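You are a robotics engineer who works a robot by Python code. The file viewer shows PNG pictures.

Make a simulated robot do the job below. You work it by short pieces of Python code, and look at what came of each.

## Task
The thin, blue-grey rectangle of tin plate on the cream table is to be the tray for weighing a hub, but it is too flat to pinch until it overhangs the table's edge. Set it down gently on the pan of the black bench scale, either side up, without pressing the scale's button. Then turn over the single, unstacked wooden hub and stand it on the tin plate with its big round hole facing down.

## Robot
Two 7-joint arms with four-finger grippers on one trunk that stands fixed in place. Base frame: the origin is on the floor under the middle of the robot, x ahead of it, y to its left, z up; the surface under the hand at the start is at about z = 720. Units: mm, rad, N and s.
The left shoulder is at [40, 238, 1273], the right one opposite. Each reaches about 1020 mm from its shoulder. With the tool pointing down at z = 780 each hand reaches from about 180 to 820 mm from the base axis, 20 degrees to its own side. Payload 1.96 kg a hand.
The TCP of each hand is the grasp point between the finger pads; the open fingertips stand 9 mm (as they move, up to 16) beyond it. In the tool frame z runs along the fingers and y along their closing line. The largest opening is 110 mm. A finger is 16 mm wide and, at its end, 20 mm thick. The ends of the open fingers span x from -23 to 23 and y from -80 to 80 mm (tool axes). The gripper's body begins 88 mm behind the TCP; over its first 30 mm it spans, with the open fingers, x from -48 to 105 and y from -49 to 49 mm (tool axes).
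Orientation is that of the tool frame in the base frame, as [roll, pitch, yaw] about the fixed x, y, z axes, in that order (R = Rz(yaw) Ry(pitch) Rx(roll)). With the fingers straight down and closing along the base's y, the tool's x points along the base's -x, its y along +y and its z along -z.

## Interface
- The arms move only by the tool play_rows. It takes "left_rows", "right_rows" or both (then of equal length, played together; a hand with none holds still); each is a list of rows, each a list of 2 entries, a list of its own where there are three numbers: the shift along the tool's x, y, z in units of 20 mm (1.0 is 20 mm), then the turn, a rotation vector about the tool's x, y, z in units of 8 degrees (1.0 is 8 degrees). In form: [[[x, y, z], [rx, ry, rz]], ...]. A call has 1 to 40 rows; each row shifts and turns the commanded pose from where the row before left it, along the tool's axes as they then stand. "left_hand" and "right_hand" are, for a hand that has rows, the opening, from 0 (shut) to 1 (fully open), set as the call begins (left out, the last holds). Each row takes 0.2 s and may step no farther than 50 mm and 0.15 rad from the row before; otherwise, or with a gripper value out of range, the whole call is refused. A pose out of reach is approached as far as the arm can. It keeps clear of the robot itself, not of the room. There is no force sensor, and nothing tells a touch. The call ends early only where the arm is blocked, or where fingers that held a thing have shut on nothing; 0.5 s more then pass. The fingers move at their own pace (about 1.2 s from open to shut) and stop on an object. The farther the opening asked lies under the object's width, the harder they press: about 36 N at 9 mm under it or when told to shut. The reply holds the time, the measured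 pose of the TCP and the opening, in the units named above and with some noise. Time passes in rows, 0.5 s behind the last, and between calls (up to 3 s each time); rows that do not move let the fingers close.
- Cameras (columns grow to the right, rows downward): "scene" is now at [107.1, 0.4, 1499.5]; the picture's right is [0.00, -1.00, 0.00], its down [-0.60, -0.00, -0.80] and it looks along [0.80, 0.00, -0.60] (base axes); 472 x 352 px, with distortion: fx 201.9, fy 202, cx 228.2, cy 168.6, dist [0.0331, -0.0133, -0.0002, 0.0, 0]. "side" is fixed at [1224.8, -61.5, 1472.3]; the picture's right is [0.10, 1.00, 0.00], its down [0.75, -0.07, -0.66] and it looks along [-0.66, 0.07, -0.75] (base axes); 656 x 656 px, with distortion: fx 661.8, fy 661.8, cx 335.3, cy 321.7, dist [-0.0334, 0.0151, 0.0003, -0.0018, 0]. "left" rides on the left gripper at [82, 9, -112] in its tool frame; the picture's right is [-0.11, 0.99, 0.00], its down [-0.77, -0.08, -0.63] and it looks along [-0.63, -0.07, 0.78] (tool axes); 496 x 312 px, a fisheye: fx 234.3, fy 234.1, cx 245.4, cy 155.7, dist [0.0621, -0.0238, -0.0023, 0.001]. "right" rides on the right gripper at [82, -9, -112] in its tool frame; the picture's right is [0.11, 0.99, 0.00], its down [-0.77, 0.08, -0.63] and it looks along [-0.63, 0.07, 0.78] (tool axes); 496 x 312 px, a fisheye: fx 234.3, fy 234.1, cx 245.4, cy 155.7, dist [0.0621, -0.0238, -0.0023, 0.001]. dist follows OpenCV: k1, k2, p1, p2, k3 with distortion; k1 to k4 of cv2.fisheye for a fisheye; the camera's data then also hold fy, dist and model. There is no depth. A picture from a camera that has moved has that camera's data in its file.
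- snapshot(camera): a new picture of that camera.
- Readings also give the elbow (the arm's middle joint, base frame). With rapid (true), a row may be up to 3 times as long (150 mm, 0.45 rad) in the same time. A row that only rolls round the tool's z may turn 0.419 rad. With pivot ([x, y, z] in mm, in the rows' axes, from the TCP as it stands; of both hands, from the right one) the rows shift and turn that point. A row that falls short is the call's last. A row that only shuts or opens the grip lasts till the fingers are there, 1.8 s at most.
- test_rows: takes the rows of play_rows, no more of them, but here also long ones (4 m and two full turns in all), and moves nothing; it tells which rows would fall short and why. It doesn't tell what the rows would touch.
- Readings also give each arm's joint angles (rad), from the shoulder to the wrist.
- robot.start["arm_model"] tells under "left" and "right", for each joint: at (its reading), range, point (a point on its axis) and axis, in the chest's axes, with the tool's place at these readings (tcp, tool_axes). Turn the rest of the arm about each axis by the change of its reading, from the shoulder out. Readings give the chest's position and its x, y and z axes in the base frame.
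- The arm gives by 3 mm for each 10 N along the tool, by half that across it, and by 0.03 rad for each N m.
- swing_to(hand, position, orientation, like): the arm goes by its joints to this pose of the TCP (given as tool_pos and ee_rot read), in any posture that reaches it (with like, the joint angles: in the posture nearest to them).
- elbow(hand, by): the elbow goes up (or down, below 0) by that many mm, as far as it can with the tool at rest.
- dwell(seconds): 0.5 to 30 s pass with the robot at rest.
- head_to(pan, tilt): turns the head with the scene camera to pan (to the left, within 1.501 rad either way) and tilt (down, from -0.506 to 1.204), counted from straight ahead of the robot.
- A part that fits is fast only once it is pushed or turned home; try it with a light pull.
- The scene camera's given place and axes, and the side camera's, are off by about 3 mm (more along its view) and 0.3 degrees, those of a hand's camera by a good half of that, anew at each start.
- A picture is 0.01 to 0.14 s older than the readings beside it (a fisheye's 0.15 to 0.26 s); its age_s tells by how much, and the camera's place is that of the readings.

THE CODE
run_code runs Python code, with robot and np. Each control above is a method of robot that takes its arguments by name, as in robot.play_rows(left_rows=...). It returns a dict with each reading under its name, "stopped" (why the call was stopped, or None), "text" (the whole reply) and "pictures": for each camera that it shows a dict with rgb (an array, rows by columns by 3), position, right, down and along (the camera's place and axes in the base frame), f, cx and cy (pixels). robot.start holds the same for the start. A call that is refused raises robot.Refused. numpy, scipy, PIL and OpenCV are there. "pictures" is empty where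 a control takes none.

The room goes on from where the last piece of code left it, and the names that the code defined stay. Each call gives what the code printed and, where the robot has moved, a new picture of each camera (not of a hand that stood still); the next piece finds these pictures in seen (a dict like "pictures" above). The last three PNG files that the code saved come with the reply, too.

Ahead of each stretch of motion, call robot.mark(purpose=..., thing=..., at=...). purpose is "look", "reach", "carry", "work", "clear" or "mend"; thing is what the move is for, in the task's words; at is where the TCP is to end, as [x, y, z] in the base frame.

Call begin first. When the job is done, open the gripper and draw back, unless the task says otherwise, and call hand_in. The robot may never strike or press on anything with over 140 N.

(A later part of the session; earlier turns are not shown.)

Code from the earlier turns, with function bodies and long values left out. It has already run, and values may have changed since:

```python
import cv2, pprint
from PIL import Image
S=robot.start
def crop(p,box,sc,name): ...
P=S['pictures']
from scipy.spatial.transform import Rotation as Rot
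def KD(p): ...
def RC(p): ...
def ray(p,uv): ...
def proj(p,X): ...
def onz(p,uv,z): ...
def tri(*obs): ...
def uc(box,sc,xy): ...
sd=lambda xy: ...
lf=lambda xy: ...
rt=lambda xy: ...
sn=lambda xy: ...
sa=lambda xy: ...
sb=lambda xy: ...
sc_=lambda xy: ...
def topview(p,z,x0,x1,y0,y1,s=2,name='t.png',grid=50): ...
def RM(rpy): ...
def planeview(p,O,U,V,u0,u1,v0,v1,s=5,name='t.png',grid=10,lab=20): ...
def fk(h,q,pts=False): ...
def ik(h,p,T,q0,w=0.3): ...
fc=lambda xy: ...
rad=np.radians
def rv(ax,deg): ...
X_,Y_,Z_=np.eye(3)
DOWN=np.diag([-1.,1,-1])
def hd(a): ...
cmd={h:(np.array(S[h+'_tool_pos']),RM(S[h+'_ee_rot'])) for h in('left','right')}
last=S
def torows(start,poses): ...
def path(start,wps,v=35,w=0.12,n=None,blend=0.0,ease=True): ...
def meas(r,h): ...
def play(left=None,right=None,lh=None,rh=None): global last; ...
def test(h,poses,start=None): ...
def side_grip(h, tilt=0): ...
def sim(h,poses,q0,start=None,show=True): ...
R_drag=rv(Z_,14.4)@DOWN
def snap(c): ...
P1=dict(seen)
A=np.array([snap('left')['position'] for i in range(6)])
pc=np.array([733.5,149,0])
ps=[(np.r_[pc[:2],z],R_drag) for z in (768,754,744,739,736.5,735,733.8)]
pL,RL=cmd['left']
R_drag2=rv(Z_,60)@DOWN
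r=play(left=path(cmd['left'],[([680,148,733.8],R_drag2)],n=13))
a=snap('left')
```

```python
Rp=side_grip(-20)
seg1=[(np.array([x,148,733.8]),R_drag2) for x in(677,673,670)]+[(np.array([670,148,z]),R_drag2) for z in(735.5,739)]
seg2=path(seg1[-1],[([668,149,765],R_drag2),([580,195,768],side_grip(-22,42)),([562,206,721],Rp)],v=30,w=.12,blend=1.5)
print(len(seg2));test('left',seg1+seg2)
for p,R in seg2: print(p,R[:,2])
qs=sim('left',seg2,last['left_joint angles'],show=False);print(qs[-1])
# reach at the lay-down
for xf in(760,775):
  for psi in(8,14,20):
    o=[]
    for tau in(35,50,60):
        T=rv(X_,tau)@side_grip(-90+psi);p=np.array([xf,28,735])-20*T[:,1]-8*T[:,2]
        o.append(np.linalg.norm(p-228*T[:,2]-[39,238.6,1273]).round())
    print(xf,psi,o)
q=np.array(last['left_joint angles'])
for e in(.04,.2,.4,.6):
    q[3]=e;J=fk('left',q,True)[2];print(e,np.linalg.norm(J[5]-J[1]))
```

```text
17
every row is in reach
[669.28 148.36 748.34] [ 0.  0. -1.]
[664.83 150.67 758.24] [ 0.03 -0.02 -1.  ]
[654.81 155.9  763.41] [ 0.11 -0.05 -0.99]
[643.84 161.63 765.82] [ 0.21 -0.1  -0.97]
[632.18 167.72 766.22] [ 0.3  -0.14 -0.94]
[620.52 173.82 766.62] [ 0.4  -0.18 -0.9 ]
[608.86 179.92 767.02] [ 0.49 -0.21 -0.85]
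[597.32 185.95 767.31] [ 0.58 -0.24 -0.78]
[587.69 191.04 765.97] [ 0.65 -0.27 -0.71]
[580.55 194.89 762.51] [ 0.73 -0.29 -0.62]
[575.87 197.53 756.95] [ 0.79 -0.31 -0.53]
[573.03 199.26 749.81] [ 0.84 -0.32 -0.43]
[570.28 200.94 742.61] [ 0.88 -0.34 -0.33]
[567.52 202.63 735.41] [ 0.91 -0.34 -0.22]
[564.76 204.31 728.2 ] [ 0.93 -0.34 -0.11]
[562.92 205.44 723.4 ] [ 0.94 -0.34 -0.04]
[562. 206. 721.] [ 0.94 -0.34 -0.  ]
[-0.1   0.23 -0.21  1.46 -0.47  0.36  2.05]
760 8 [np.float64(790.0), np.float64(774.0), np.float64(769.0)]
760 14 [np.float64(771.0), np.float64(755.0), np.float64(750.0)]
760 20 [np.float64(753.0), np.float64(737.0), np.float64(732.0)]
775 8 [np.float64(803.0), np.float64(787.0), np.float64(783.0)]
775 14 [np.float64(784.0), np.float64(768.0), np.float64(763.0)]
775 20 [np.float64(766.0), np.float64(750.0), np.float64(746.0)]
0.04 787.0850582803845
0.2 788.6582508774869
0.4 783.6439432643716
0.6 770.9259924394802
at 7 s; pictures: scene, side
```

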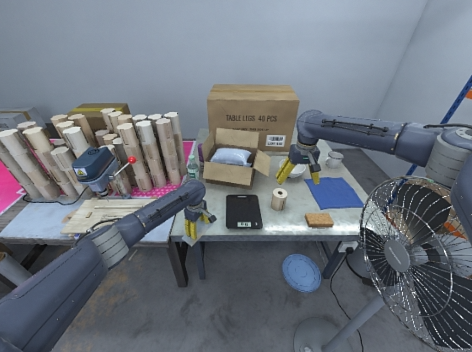

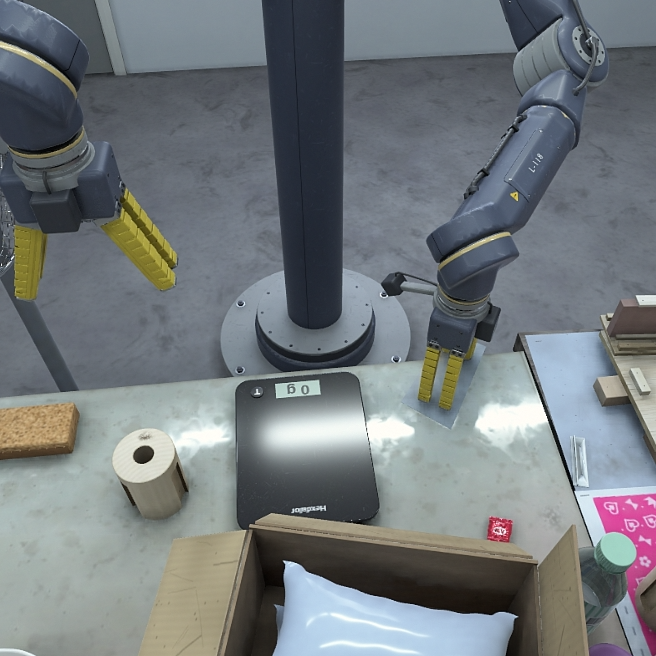

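```python
seg1=[(np.array([x,148,733.8]),R_drag2) for x in(677,673,670)]+[(np.array([670.5,148,z]),R_drag2) for z in(735,738,746)]
robot.mark(purpose='work',thing='tin plate',at=[670,148,746])
r=play(left=seg1)
if not r['stopped']:
    seg2=path(cmd['left'],[([666,149,768],R_drag2),([578,195,768],side_grip(-22,42)),([562,205,721],Rp)],v=30,w=.12,blend=1.5)
    robot.mark(purpose='reach',thing='tin plate',at=[615,185,721])
    r=play(left=seg2,lh=0.27)
P2={c:snap(c) for c in('left','side','scene')}
topview(P2['side'],720,540,800,40,300,4,'b.png',grid=20)
pL,RL=cmd['left']
planeview(P2['left'],pL+23*RL[:,0],RL[:,1],RL[:,2],-100,100,-110,30,6,'a.png')
```

```text
left 6 rows; at [672.8 145.7 744.3] err [ 2.3 -2.3 -1.7] rot err deg [ 0.07 -0.21 -0.09] w 70.2 q [0.922, 0.305, -1.121, 1.108, 1.477, -1.778, 2.292] elbow [391.7, 343.2, 1024.0]
STOPPED stopped in row 6 (left hand): the held thing left the tool; the commanded pose is now the measured one clock: 9.1
left_tool_pos: [672.8, 145.7, 744.3]
left_ee_rot: [-3.139, 0.003, -2.096]
left_width: 70.2
left_joint angles: [0.922, 0.305, -1.121, 1.108, 1.477, -1.778, 2.292]
left_elbow: [391.7, 343.2, 1024.0]
right_tool_pos: [714.4, -258.2, 990.1]
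right_ee_rot: [3.141, 0.0, -3.141]
right_width: 109.9
right_joint angles: [1.607, 0.562, -1.799, 1.26, 2.162, -1.653, 1.183]
right_elbow: [431.1, -443.9, 1282.6]
left joints allow a turn about the tool's z of: [5.236, -0.698]
chest position: [-0.9, 0.3, 1272.9]
chest axes: [[1.0, 0.0, 0.0], [0.0, 1.0, 0.0], [0.0, 0.0, 1.0]]
head pan, tilt: [0.005, 0.641]
stopped in row 6 (left hand): the held thing left the tool; the commanded pose is now the measured one
at 9 s; pictures: scene, left, side, b.png, a.png
```

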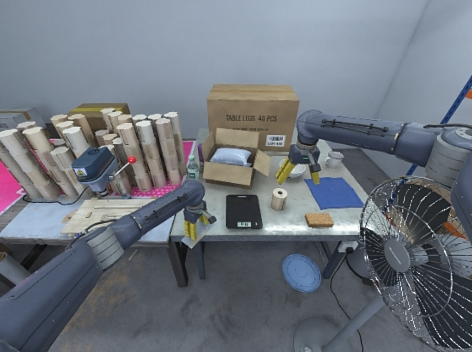

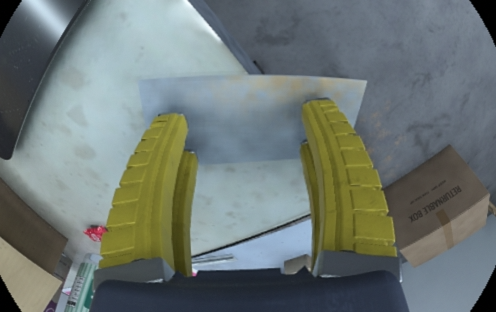

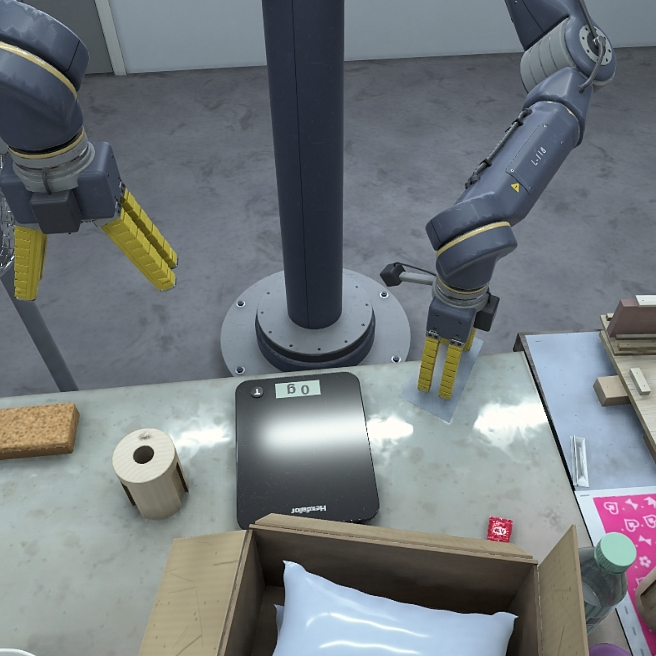

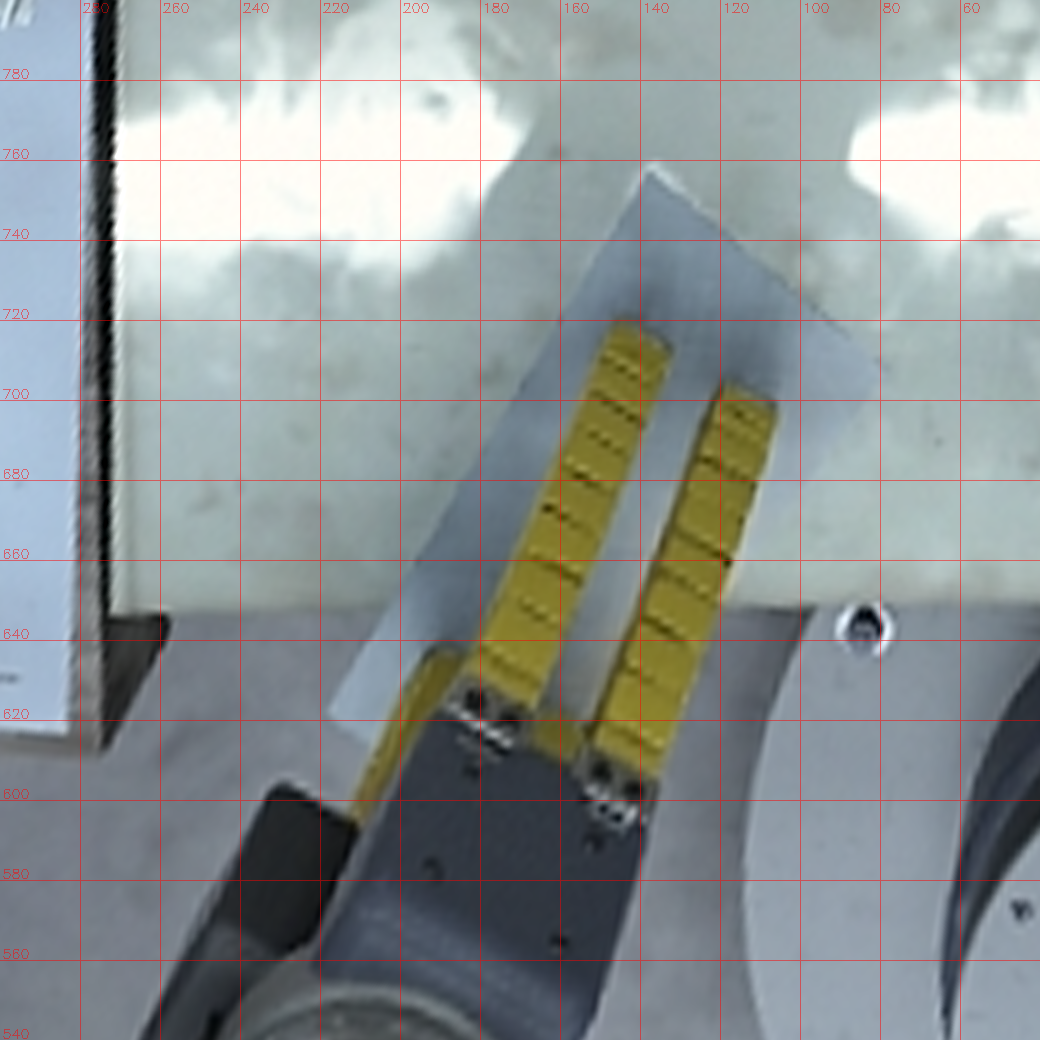

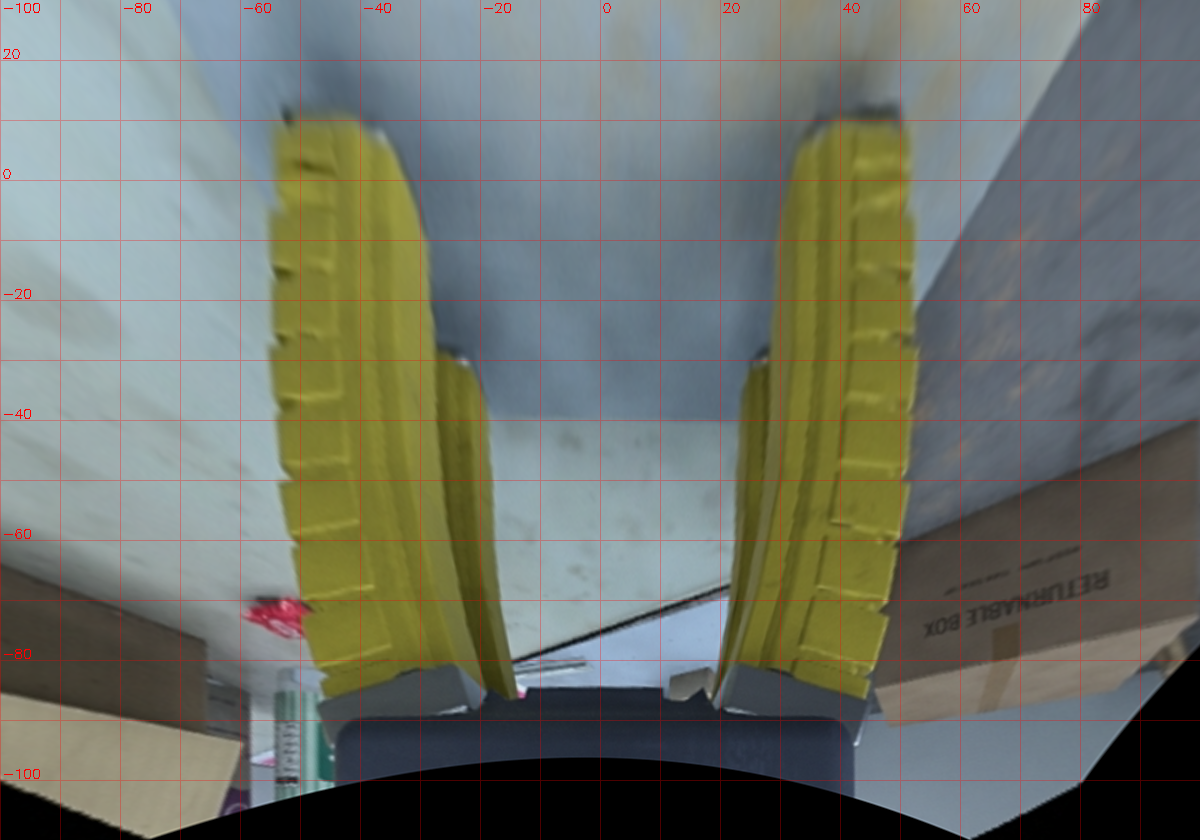

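```python
MT={'left':np.array([82.4,8.8,-112.3]),'right':np.array([82.4,-8.8,-112.3])}
def orth(M): U,_,V=np.linalg.svd(M);return U@V
MR={'left':orth(np.array([[-0.1062,0.9943,0],[-0.7718,-0.0824,-0.6305],[-0.6269,-0.067,0.7762]])),'right':orth(np.array([[0.1062,0.9943,0],[-0.7718,0.0824,-0.6305],[-0.6269,0.067,0.7762]]))}
def campose(h,pic=None):
    pic=pic or snap(h);R=orth(RC(pic).T@MR[h]);return pic['position']-R@MT[h],R
p,R=campose('left');print(p,Rot.from_matrix(R).as_euler('xyz').round(4).tolist(),meas(last,'left')[0],fk('left',last['left_joint angles'])[0])
cmd['left']=((2*p+meas(last,'left')[0])/3,R)
seg2=path(cmd['left'],[([666,149,768],R_drag2),([578,195,768],side_grip(-22,42)),([562,205,721],Rp)],v=30,w=.12,blend=1.5)
robot.mark(purpose='reach',thing='tin plate',at=[615,185,721])
r=play(left=seg2,lh=0.27)
P2={c:snap(c) for c in('left','side','scene')}
topview(P2['side'],720,540,800,40,300,4,'b.png',grid=20)
pL,RL=campose('left');print(pL)
planeview(P2['left'],pL+23*RL[:,0],RL[:,1],RL[:,2],-100,100,-110,30,6,'a.png')
```

```text
[671.   146.38 744.75] [-3.1405, 0.0017, -2.0941] [672.8 145.7 744.3] [670.92 146.74 744.11]
left 16 rows; at [561.4 206.2 720.3] err [-0.6  1.2 -0.7] rot err deg [ 0.25  0.35 -0.01] w 31.6 q [-0.11, 0.201, -0.154, 1.461, -0.656, 0.377, 2.192] elbow [25.7, 320.4, 836.4]
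[562.14 206.81 719.93]
at 13 s; pictures: scene, left, side, b.png, a.png
```

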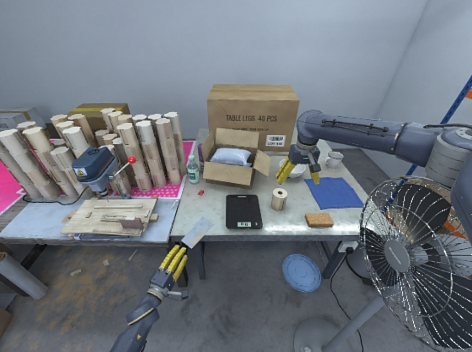

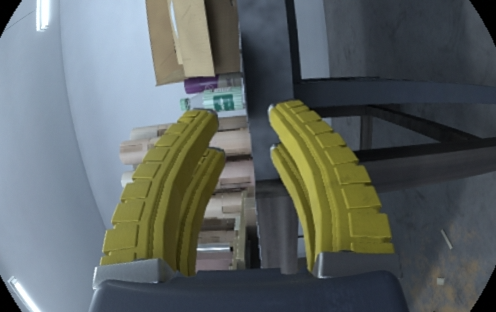

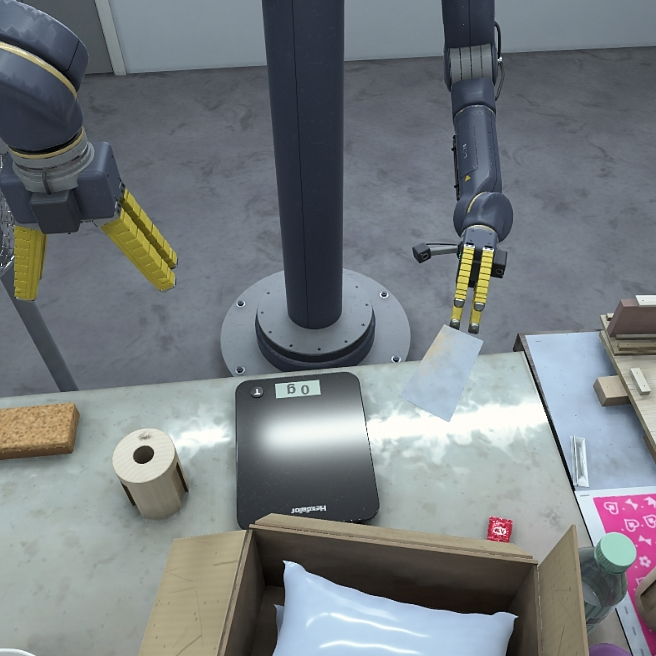

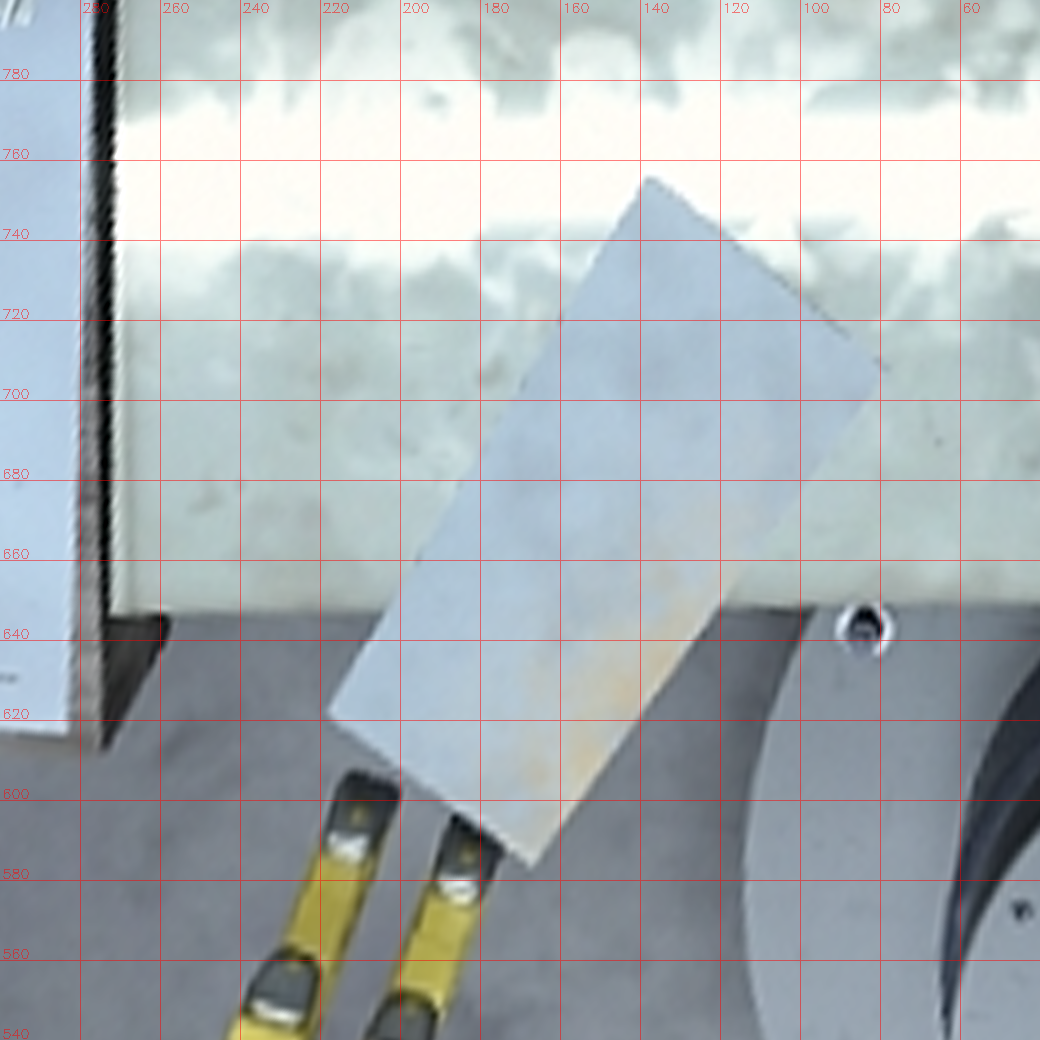

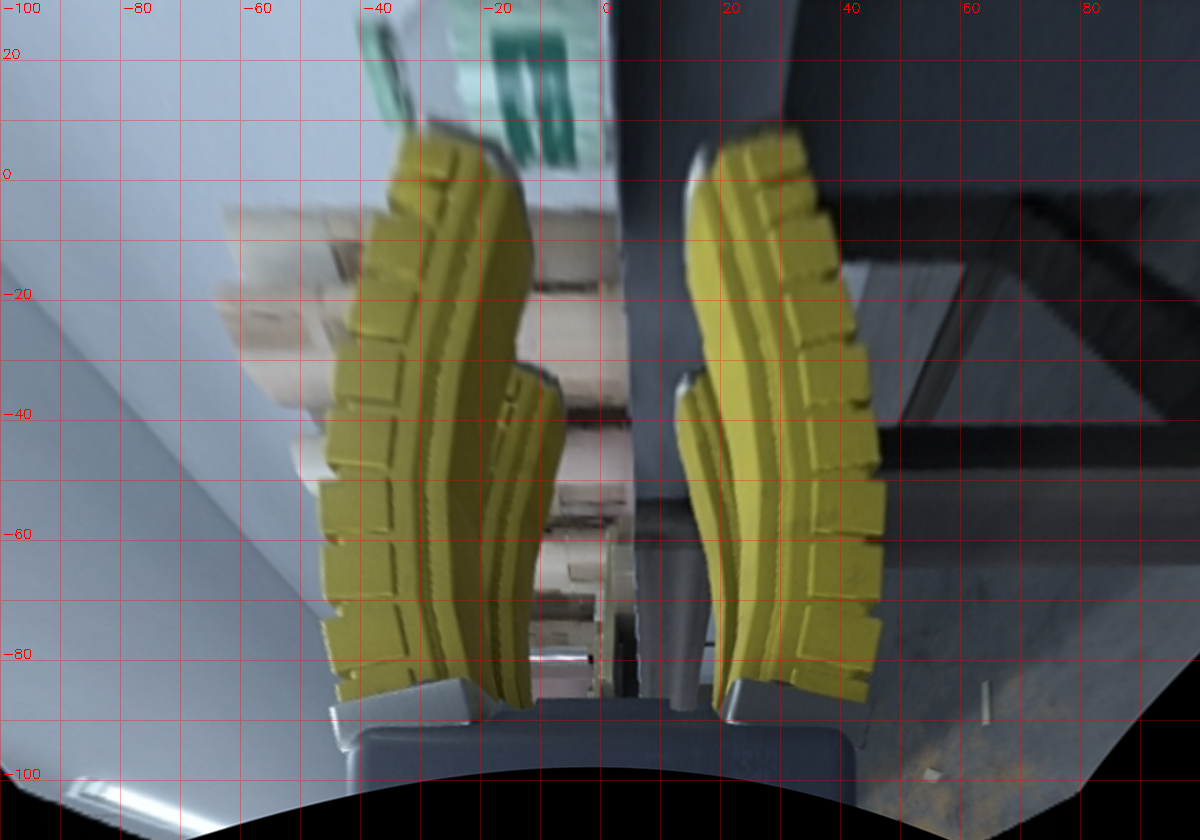

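```python
cmd['left']=(np.array([561.9,206.4,720.2]),Rot.from_rotvec(0.7*Rot.from_matrix(RL@cmd['left'][1].T).as_rotvec()).as_matrix()@cmd['left'][1])
Rp=side_grip(-23);pg=np.array([612.5,184.5,720.8])
robot.mark(purpose='reach',thing='tin plate',at=pg.tolist())
r=play(left=path(cmd['left'],[(pg,Rp)],n=6))
if not r['stopped']:
    r=play(left=[cmd['left']],lh=0)
P3={c:snap(c) for c in('left','side','scene')}
topview(P3['side'],720,540,800,40,300,4,'b.png',grid=20)
pL,RL=campose('left');print(pL,np.degrees(Rot.from_matrix(RL@Rp.T).as_rotvec()))
planeview(P3['left'],pL+23*RL[:,0],RL[:,1],RL[:,2],-70,70,-100,40,7,'a.png')
```

```text
left 6 rows; at [613.2 185.5 720.2] err [ 0.7  1.  -0.6] rot err deg [-0.02 -0.48  0.24] w 31.6 q [0.023, 0.192, -0.211, 1.323, -0.649, 0.414, 2.178] elbow [82.9, 317.0, 839.5]
left 1 rows; at [613.1 185.5 720.3] err [ 0.6  1.  -0.5] rot err deg [-0.07 -0.46  0.24] w 0.0 q [0.023, 0.192, -0.211, 1.323, -0.649, 0.412, 2.178] elbow [83.0, 314.0, 837.3]
[613.85 183.19 720.27] [ 0.01 -0.45  0.26]
at 16 s; pictures: scene, left, side, b.png, a.png
```

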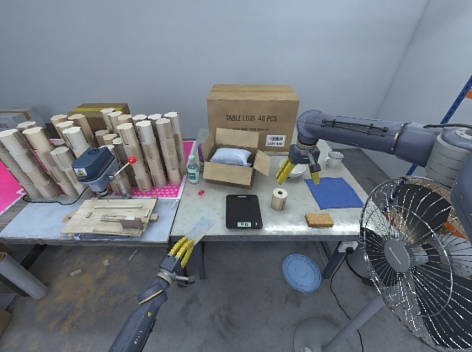

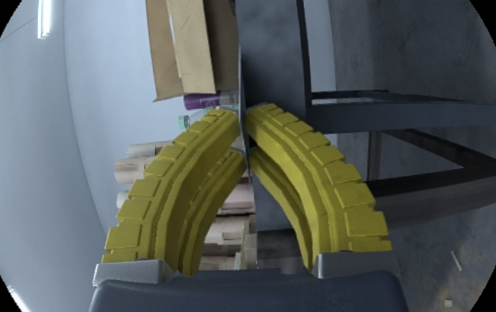

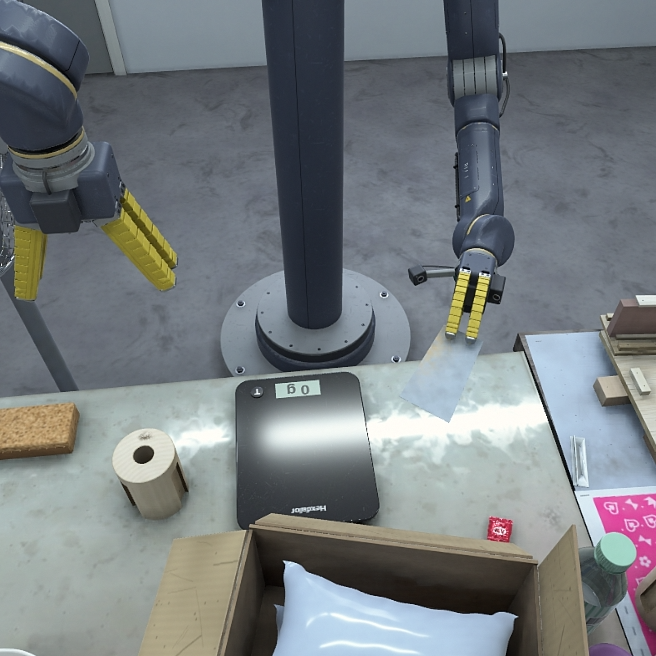

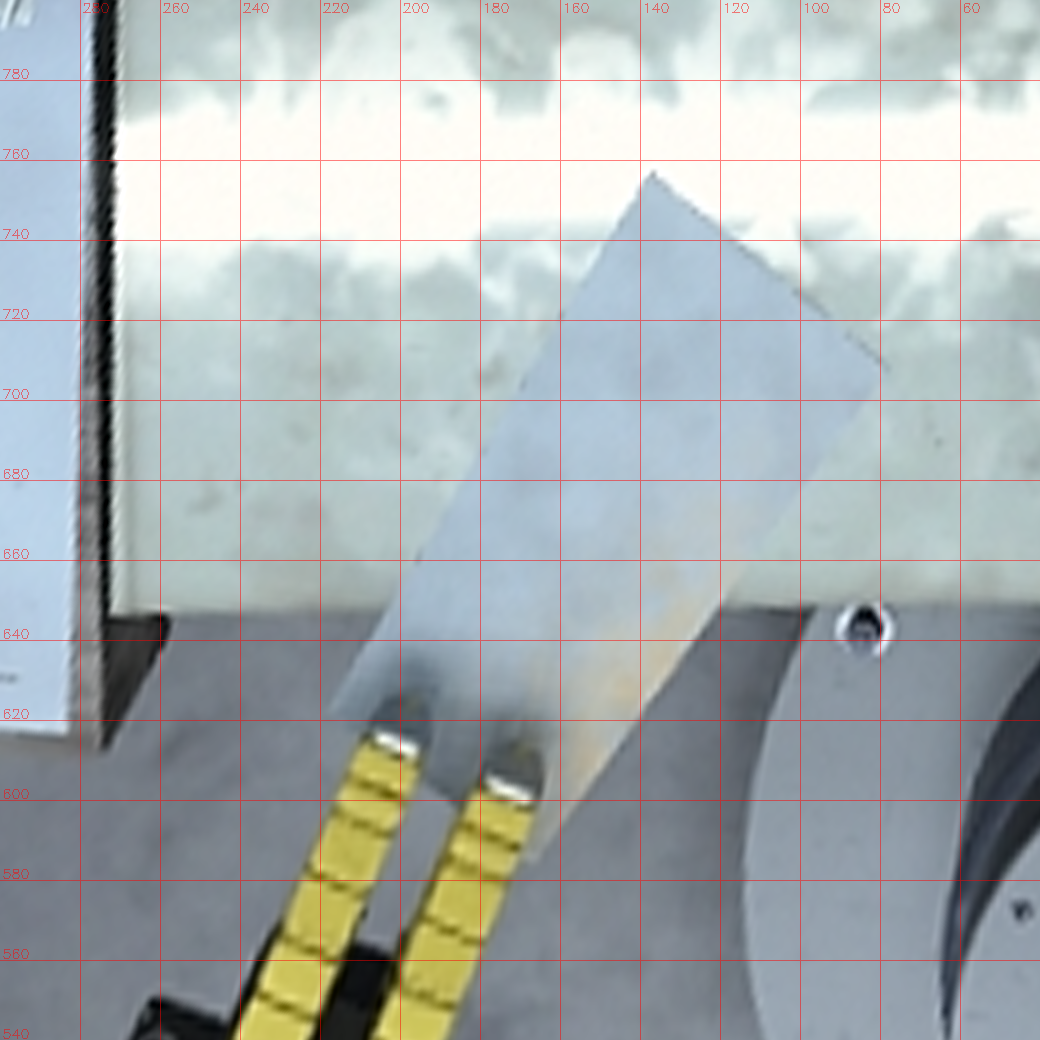

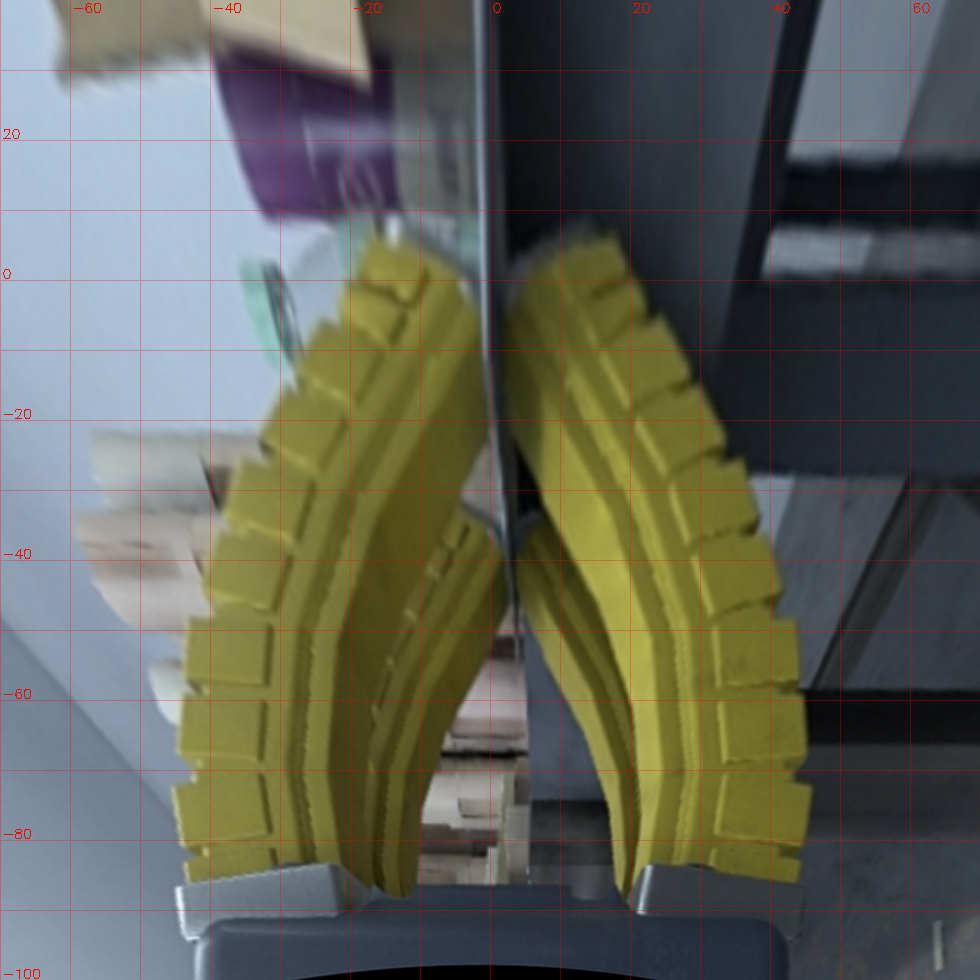

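```python
pT=np.array([613.2,184.6,720.3])
PC=(np.array([[584.5,164.8,720.3],[622.5,216.3,720.3],[757.5,135.5,720.3],[709,76.3,720.3]])-pT)@Rp
print(PC)
e=PC[1]-PC[0];psi=np.degrees(np.arctan2(e[2],-e[0]));print(psi)
Rl=lambda tau: rv(Z_,0.3)@rv(X_,tau)@side_grip(-90+psi)
T=Rl(30);W=PC@T.T
pB=np.array([772-W[:2,0].mean(),-131-W[2,1],738-W[:,2].min()]);print(pB,W+pB)
pA=pB+[0,0,14]
carry=path(cmd['left'],[([613,184,765],Rp),([680,110,815],side_grip(-50,8)),(pA+[0,8,12],Rl(27)),(pA,T)],v=24,w=.1,blend=1.5)
for p,R in carry: print(p,(PC@R.T+p)[2:].round().tolist())
pE=np.array([pB[0],17,763.]);test('left',carry+[(pB,T),((pB+pE)/2,Rl(41)),(pE,Rl(52)),(pE+[0,25,0],Rl(52))])
_=sim('left',[carry[6],carry[-1],(pB,T),(pE,Rl(52))],last['left_joint angles'])
topview(P1['left'],738,660,900,-100,60,4,'a.png',grid=20)
topview(P['side'],738,660,900,-160,60,4,'b.png',grid=20)
topview(P['right'],738,660,900,-160,60,4,'c.png',grid=20)
```

```text
[[ 29.44   0.   -18.68]
 [-32.81   0.    -3.83]
 [-11.19   0.   152.01]
 [ 62.26   0.   130.5 ]]
13.42228347498347
[773.02  -5.44 810.63] [[ 740.      4.21  816.3 ]
 [ 804.      4.54  816.3 ]
 [ 819.85 -131.    738.  ]
 [ 743.4  -128.04  739.94]]
[612.59 184.41 728.42] [[757.0, 135.0, 728.0], [708.0, 76.0, 728.0]]
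[612.85 184.14 743.57] [[757.0, 135.0, 744.0], [709.0, 76.0, 744.0]]
[619.07 177.29 760.29] [[761.0, 122.0, 758.0], [710.0, 65.0, 758.0]]
[627.76 167.7  774.45] [[766.0, 104.0, 770.0], [712.0, 50.0, 770.0]]
[639.88 154.31 785.06] [[772.0, 79.0, 777.0], [713.0, 30.0, 777.0]]
[652.89 139.95 794.77] [[778.0, 53.0, 782.0], [715.0, 10.0, 783.0]]
[666.01 125.41 804.06] [[782.0, 28.0, 787.0], [716.0, -10.0, 789.0]]
[679.61 110.13 811.67] [[787.0, 4.0, 790.0], [717.0, -28.0, 792.0]]
[693.73  94.08 817.51] [[792.0, -19.0, 790.0], [720.0, -46.0, 792.0]]
[708.34  77.26 821.59] [[797.0, -42.0, 787.0], [724.0, -63.0, 789.0]]
[723.15  60.17 825.03] [[803.0, -63.0, 784.0], [728.0, -79.0, 785.0]]
[737.95  43.07 828.48] [[808.0, -83.0, 780.0], [732.0, -93.0, 781.0]]
[752.41  26.07 831.41] [[813.0, -102.0, 775.0], [737.0, -107.0, 776.0]]
[765.68   9.44 832.51] [[817.0, -119.0, 769.0], [741.0, -119.0, 770.0]]
[772.96  -1.19 830.89] [[820.0, -129.0, 762.0], [743.0, -126.0, 764.0]]
[773.02  -5.44 824.63] [[820.0, -131.0, 752.0], [743.0, -128.0, 754.0]]
every row is in reach
[666. 125. 804.] [ 0.4   0.54 -0.81  1.41 -0.57  0.25  2.65] 0.0 elbow [214. 446. 922.]
[773.  -5. 825.] [ 1.09  0.24 -1.51  0.71 -0.83  0.84  2.77] 0.0 elbow [ 429.  311. 1073.]
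[773.  -5. 811.] [ 1.07  0.21 -1.5   0.64 -0.82  0.87  2.72] 0.0 elbow [ 427.  299. 1065.]
[773.  17. 763.] [ 1.26  0.15 -2.07  0.69 -0.67  0.64  2.98] 0.0 elbow [ 454.  276. 1121.]
at 16 s; pictures: scene, side, a.png, b.png, c.png
```

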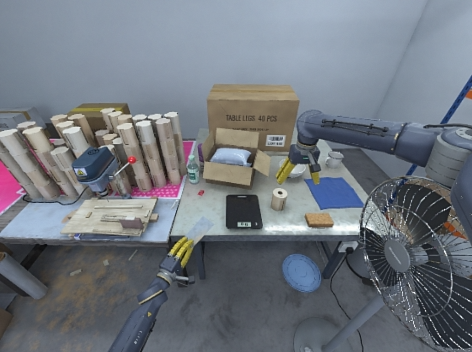

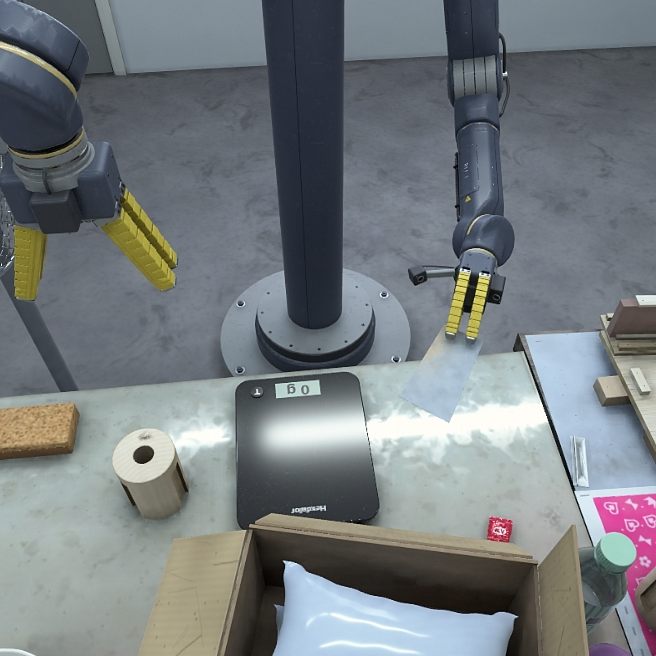

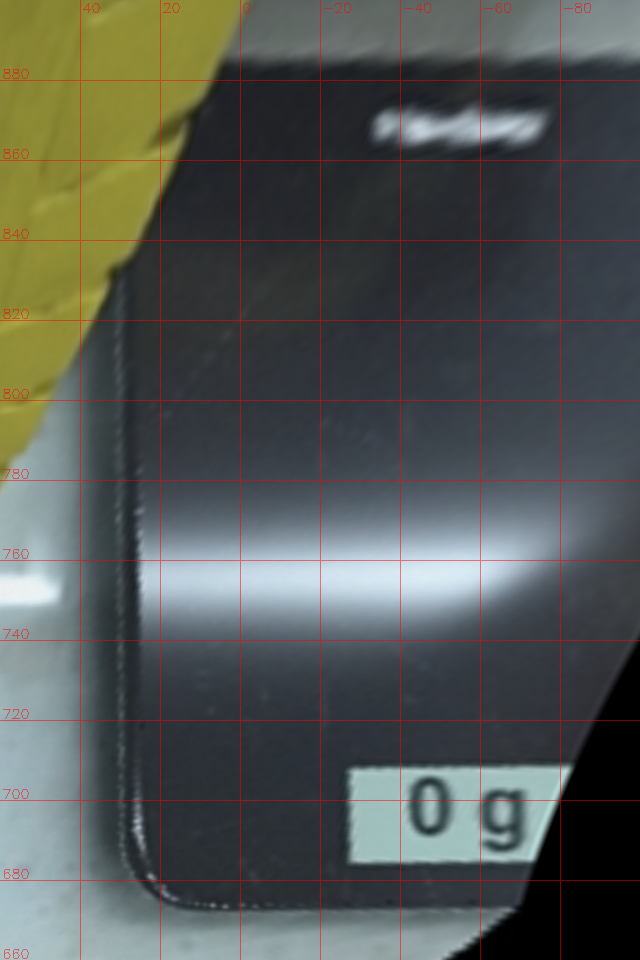

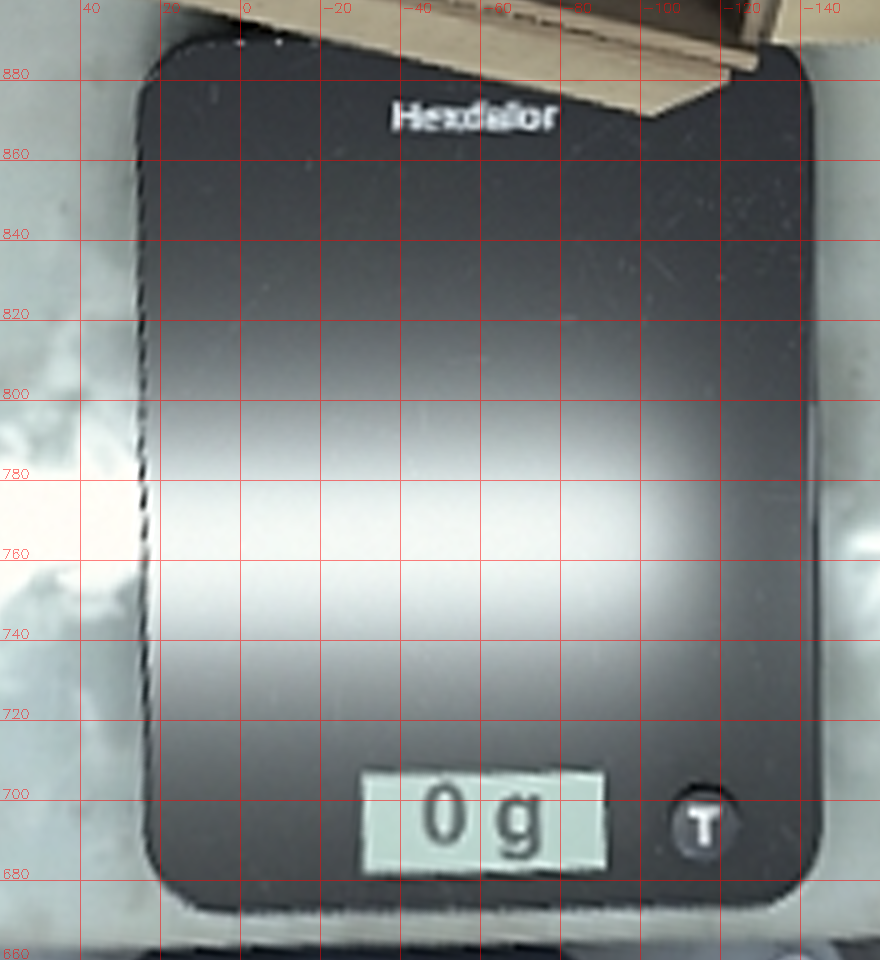

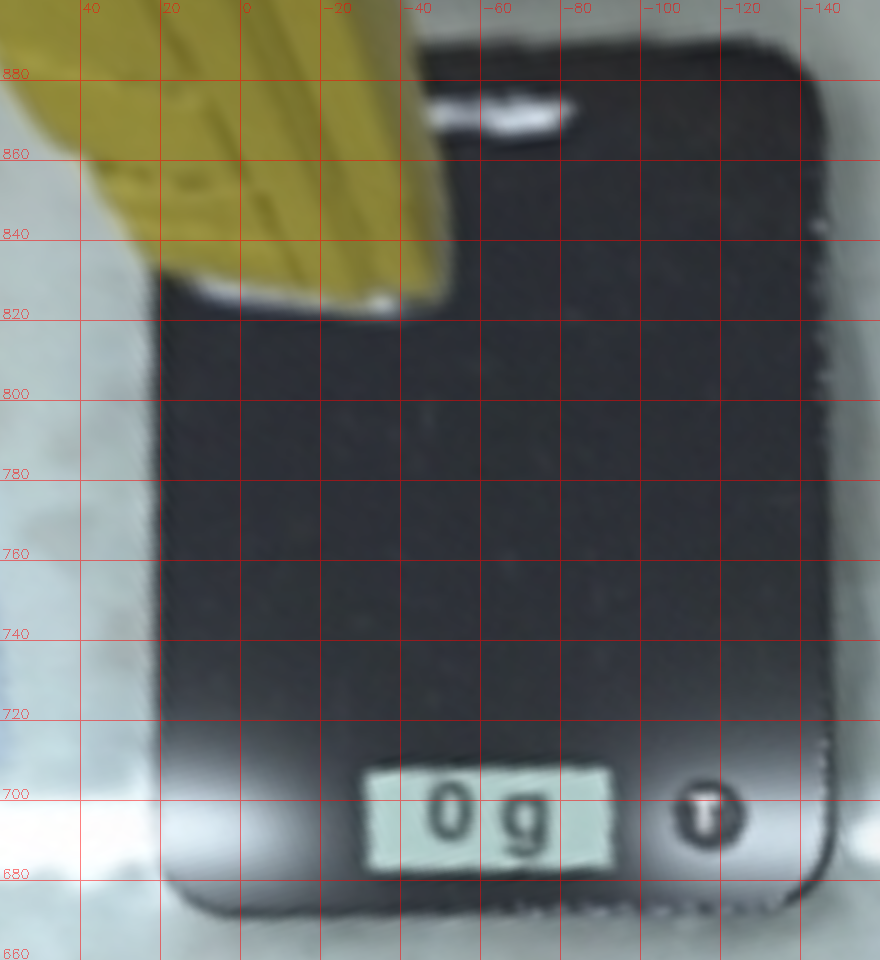

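```python
robot.mark(purpose='carry',thing='tin plate',at=pB.round().tolist())
r=play(left=carry)
P4={c:snap(c) for c in('left','side','scene')}
pL,RL=campose('left');print(pL,np.degrees(Rot.from_matrix(RL@cmd['left'][1].T).as_rotvec()))
def overlay(p,box,sc,name,polys=(),pts=()):
    im=np.array(Image.fromarray(p['rgb']).crop(box).resize((int((box[2]-box[0])*sc),int((box[3]-box[1])*sc)),Image.BICUBIC))
    f=lambda X:((proj(p,X)-box[:2]+.5)*sc-.5).round().astype(np.int32)
    for q in polys: cv2.polylines(im,[f(q)],True,(255,0,0),1)
    for q in pts: cv2.circle(im,tuple(int(v) for v in f(q)[0]),3,(255,0,0),1)
    Image.fromarray(im).save(name)
W=PC@RL.T+pL
overlay(P4['side'],(220,330,450,540),5,'a.png',pts=W)
overlay(P4['left'],(90,0,420,290),3.5,'b.png',pts=W)
overlay(P4['scene'],(190,160,290,240),10,'c.png',pts=W)
```

```text
left 16 rows; at [773.   -4.9 826. ] err [-0.02  0.54  1.37] rot err deg [-0.19 -0.31 -0.06] w 0.0 q [1.119, 0.248, -1.604, 0.726, -0.696, 0.801, 2.731] elbow [435.8, 315.6, 1083.3]
[773.61  -5.74 828.12] [-0.27 -0.36 -0.05]
at 20 s; pictures: scene, left, side, a.png, b.png, c.png
```

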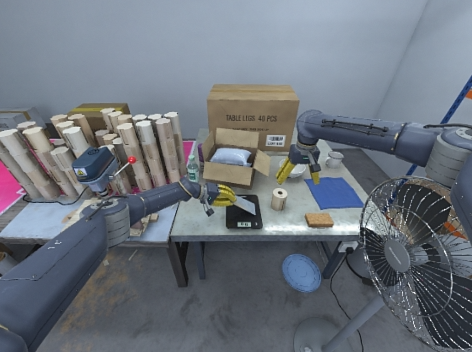

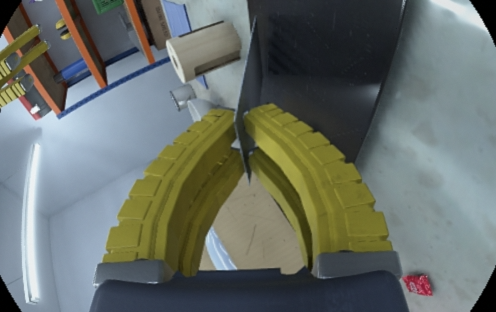

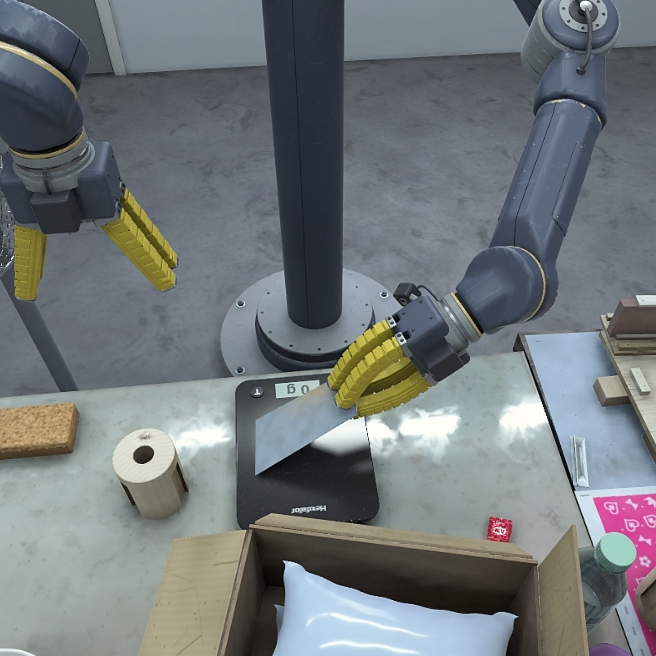

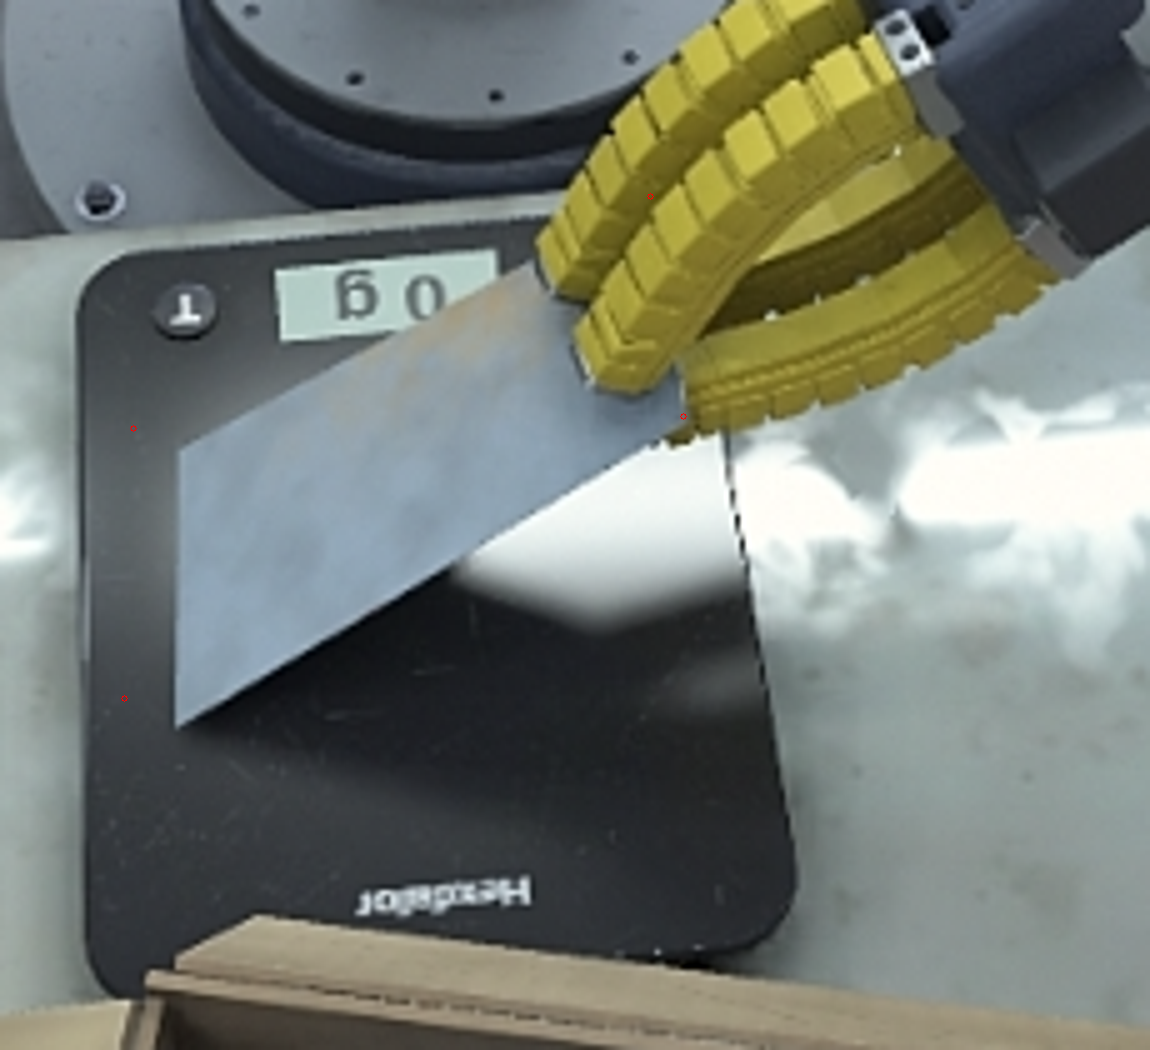

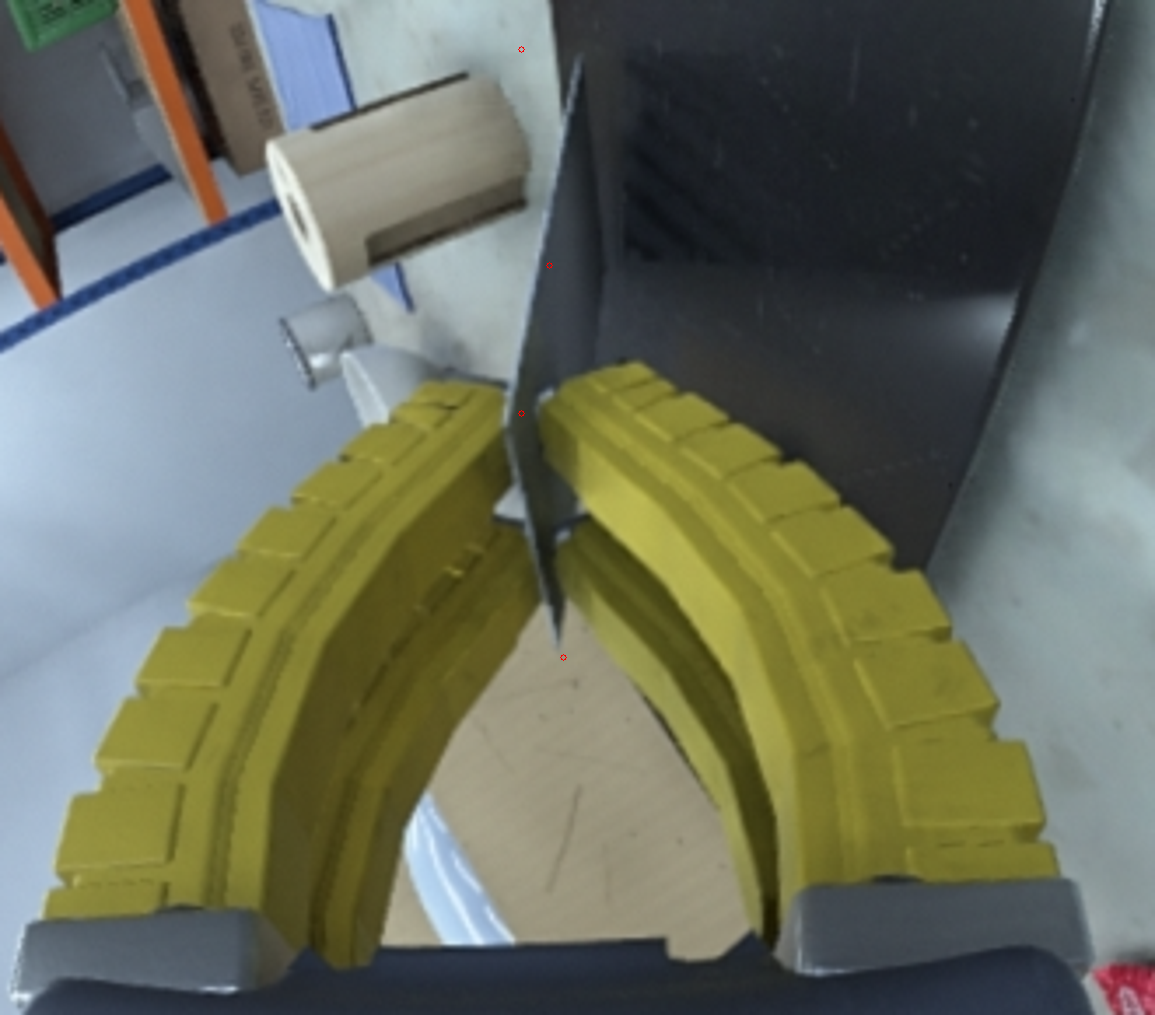

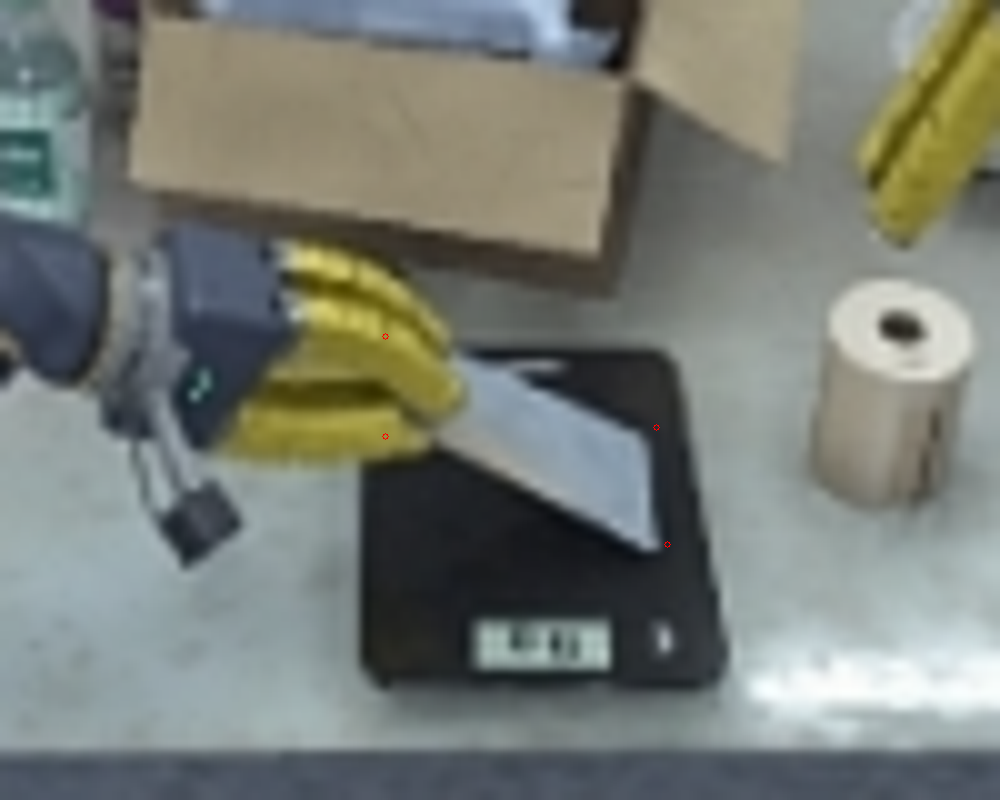

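```python
s4=lambda xy:(P4['side'],uc((220,330),5,xy));l4=lambda xy:(P4['left'],uc((90,0),3.5,xy));h4=lambda xy:(P4['scene'],uc((190,160),10,xy))
print(tri(s4((176,729)),l4((606,269))),tri(s4((179,452)),l4((581,55))),tri(s4((688,421)),l4((559,645))))
print(tri(s4((176,729)),h4((641,437))),tri(s4((179,452)),h4((659,555))))
print(onz(*s4((176,729)),738),onz(*s4((179,452)),738))
print(W)
crop(snap('scene'),(215,195,270,235),16,'a.png');crop(snap('left'),(210,0,320,110),9,'b.png');crop(snap('right'),(280,10,440,170),6,'c.png')
```

```text
(array([ 822.46, -120.27,  741.51]), [array([0.2, 0.2]), array([-0.3, -0.2])]) (array([ 745.96, -117.34,  746.47]), [array([0.4, 0.5]), array([-0.7, -0.6])]) (array([804.43,   3.74, 833.12]), [array([-1.5, -0.7]), array([1.8, 2.1])])
(array([ 824.11, -122.76,  745.6 ]), [array([-2.1, -0.1]), array([-0.5,  0. ])]) (array([ 745.66, -121.86,  748.16]), [array([-3.2, -0.1]), array([-0.9,  0. ])])
[ 820.22 -120.83  738.  ] [ 739.51 -118.52  738.  ]
[[ 740.56    3.96  833.54]
 [ 804.56    4.25  833.94]
 [ 820.78 -131.67  756.37]
 [ 744.33 -128.65  757.82]]
at 20 s; pictures: a.png, b.png, c.png
```

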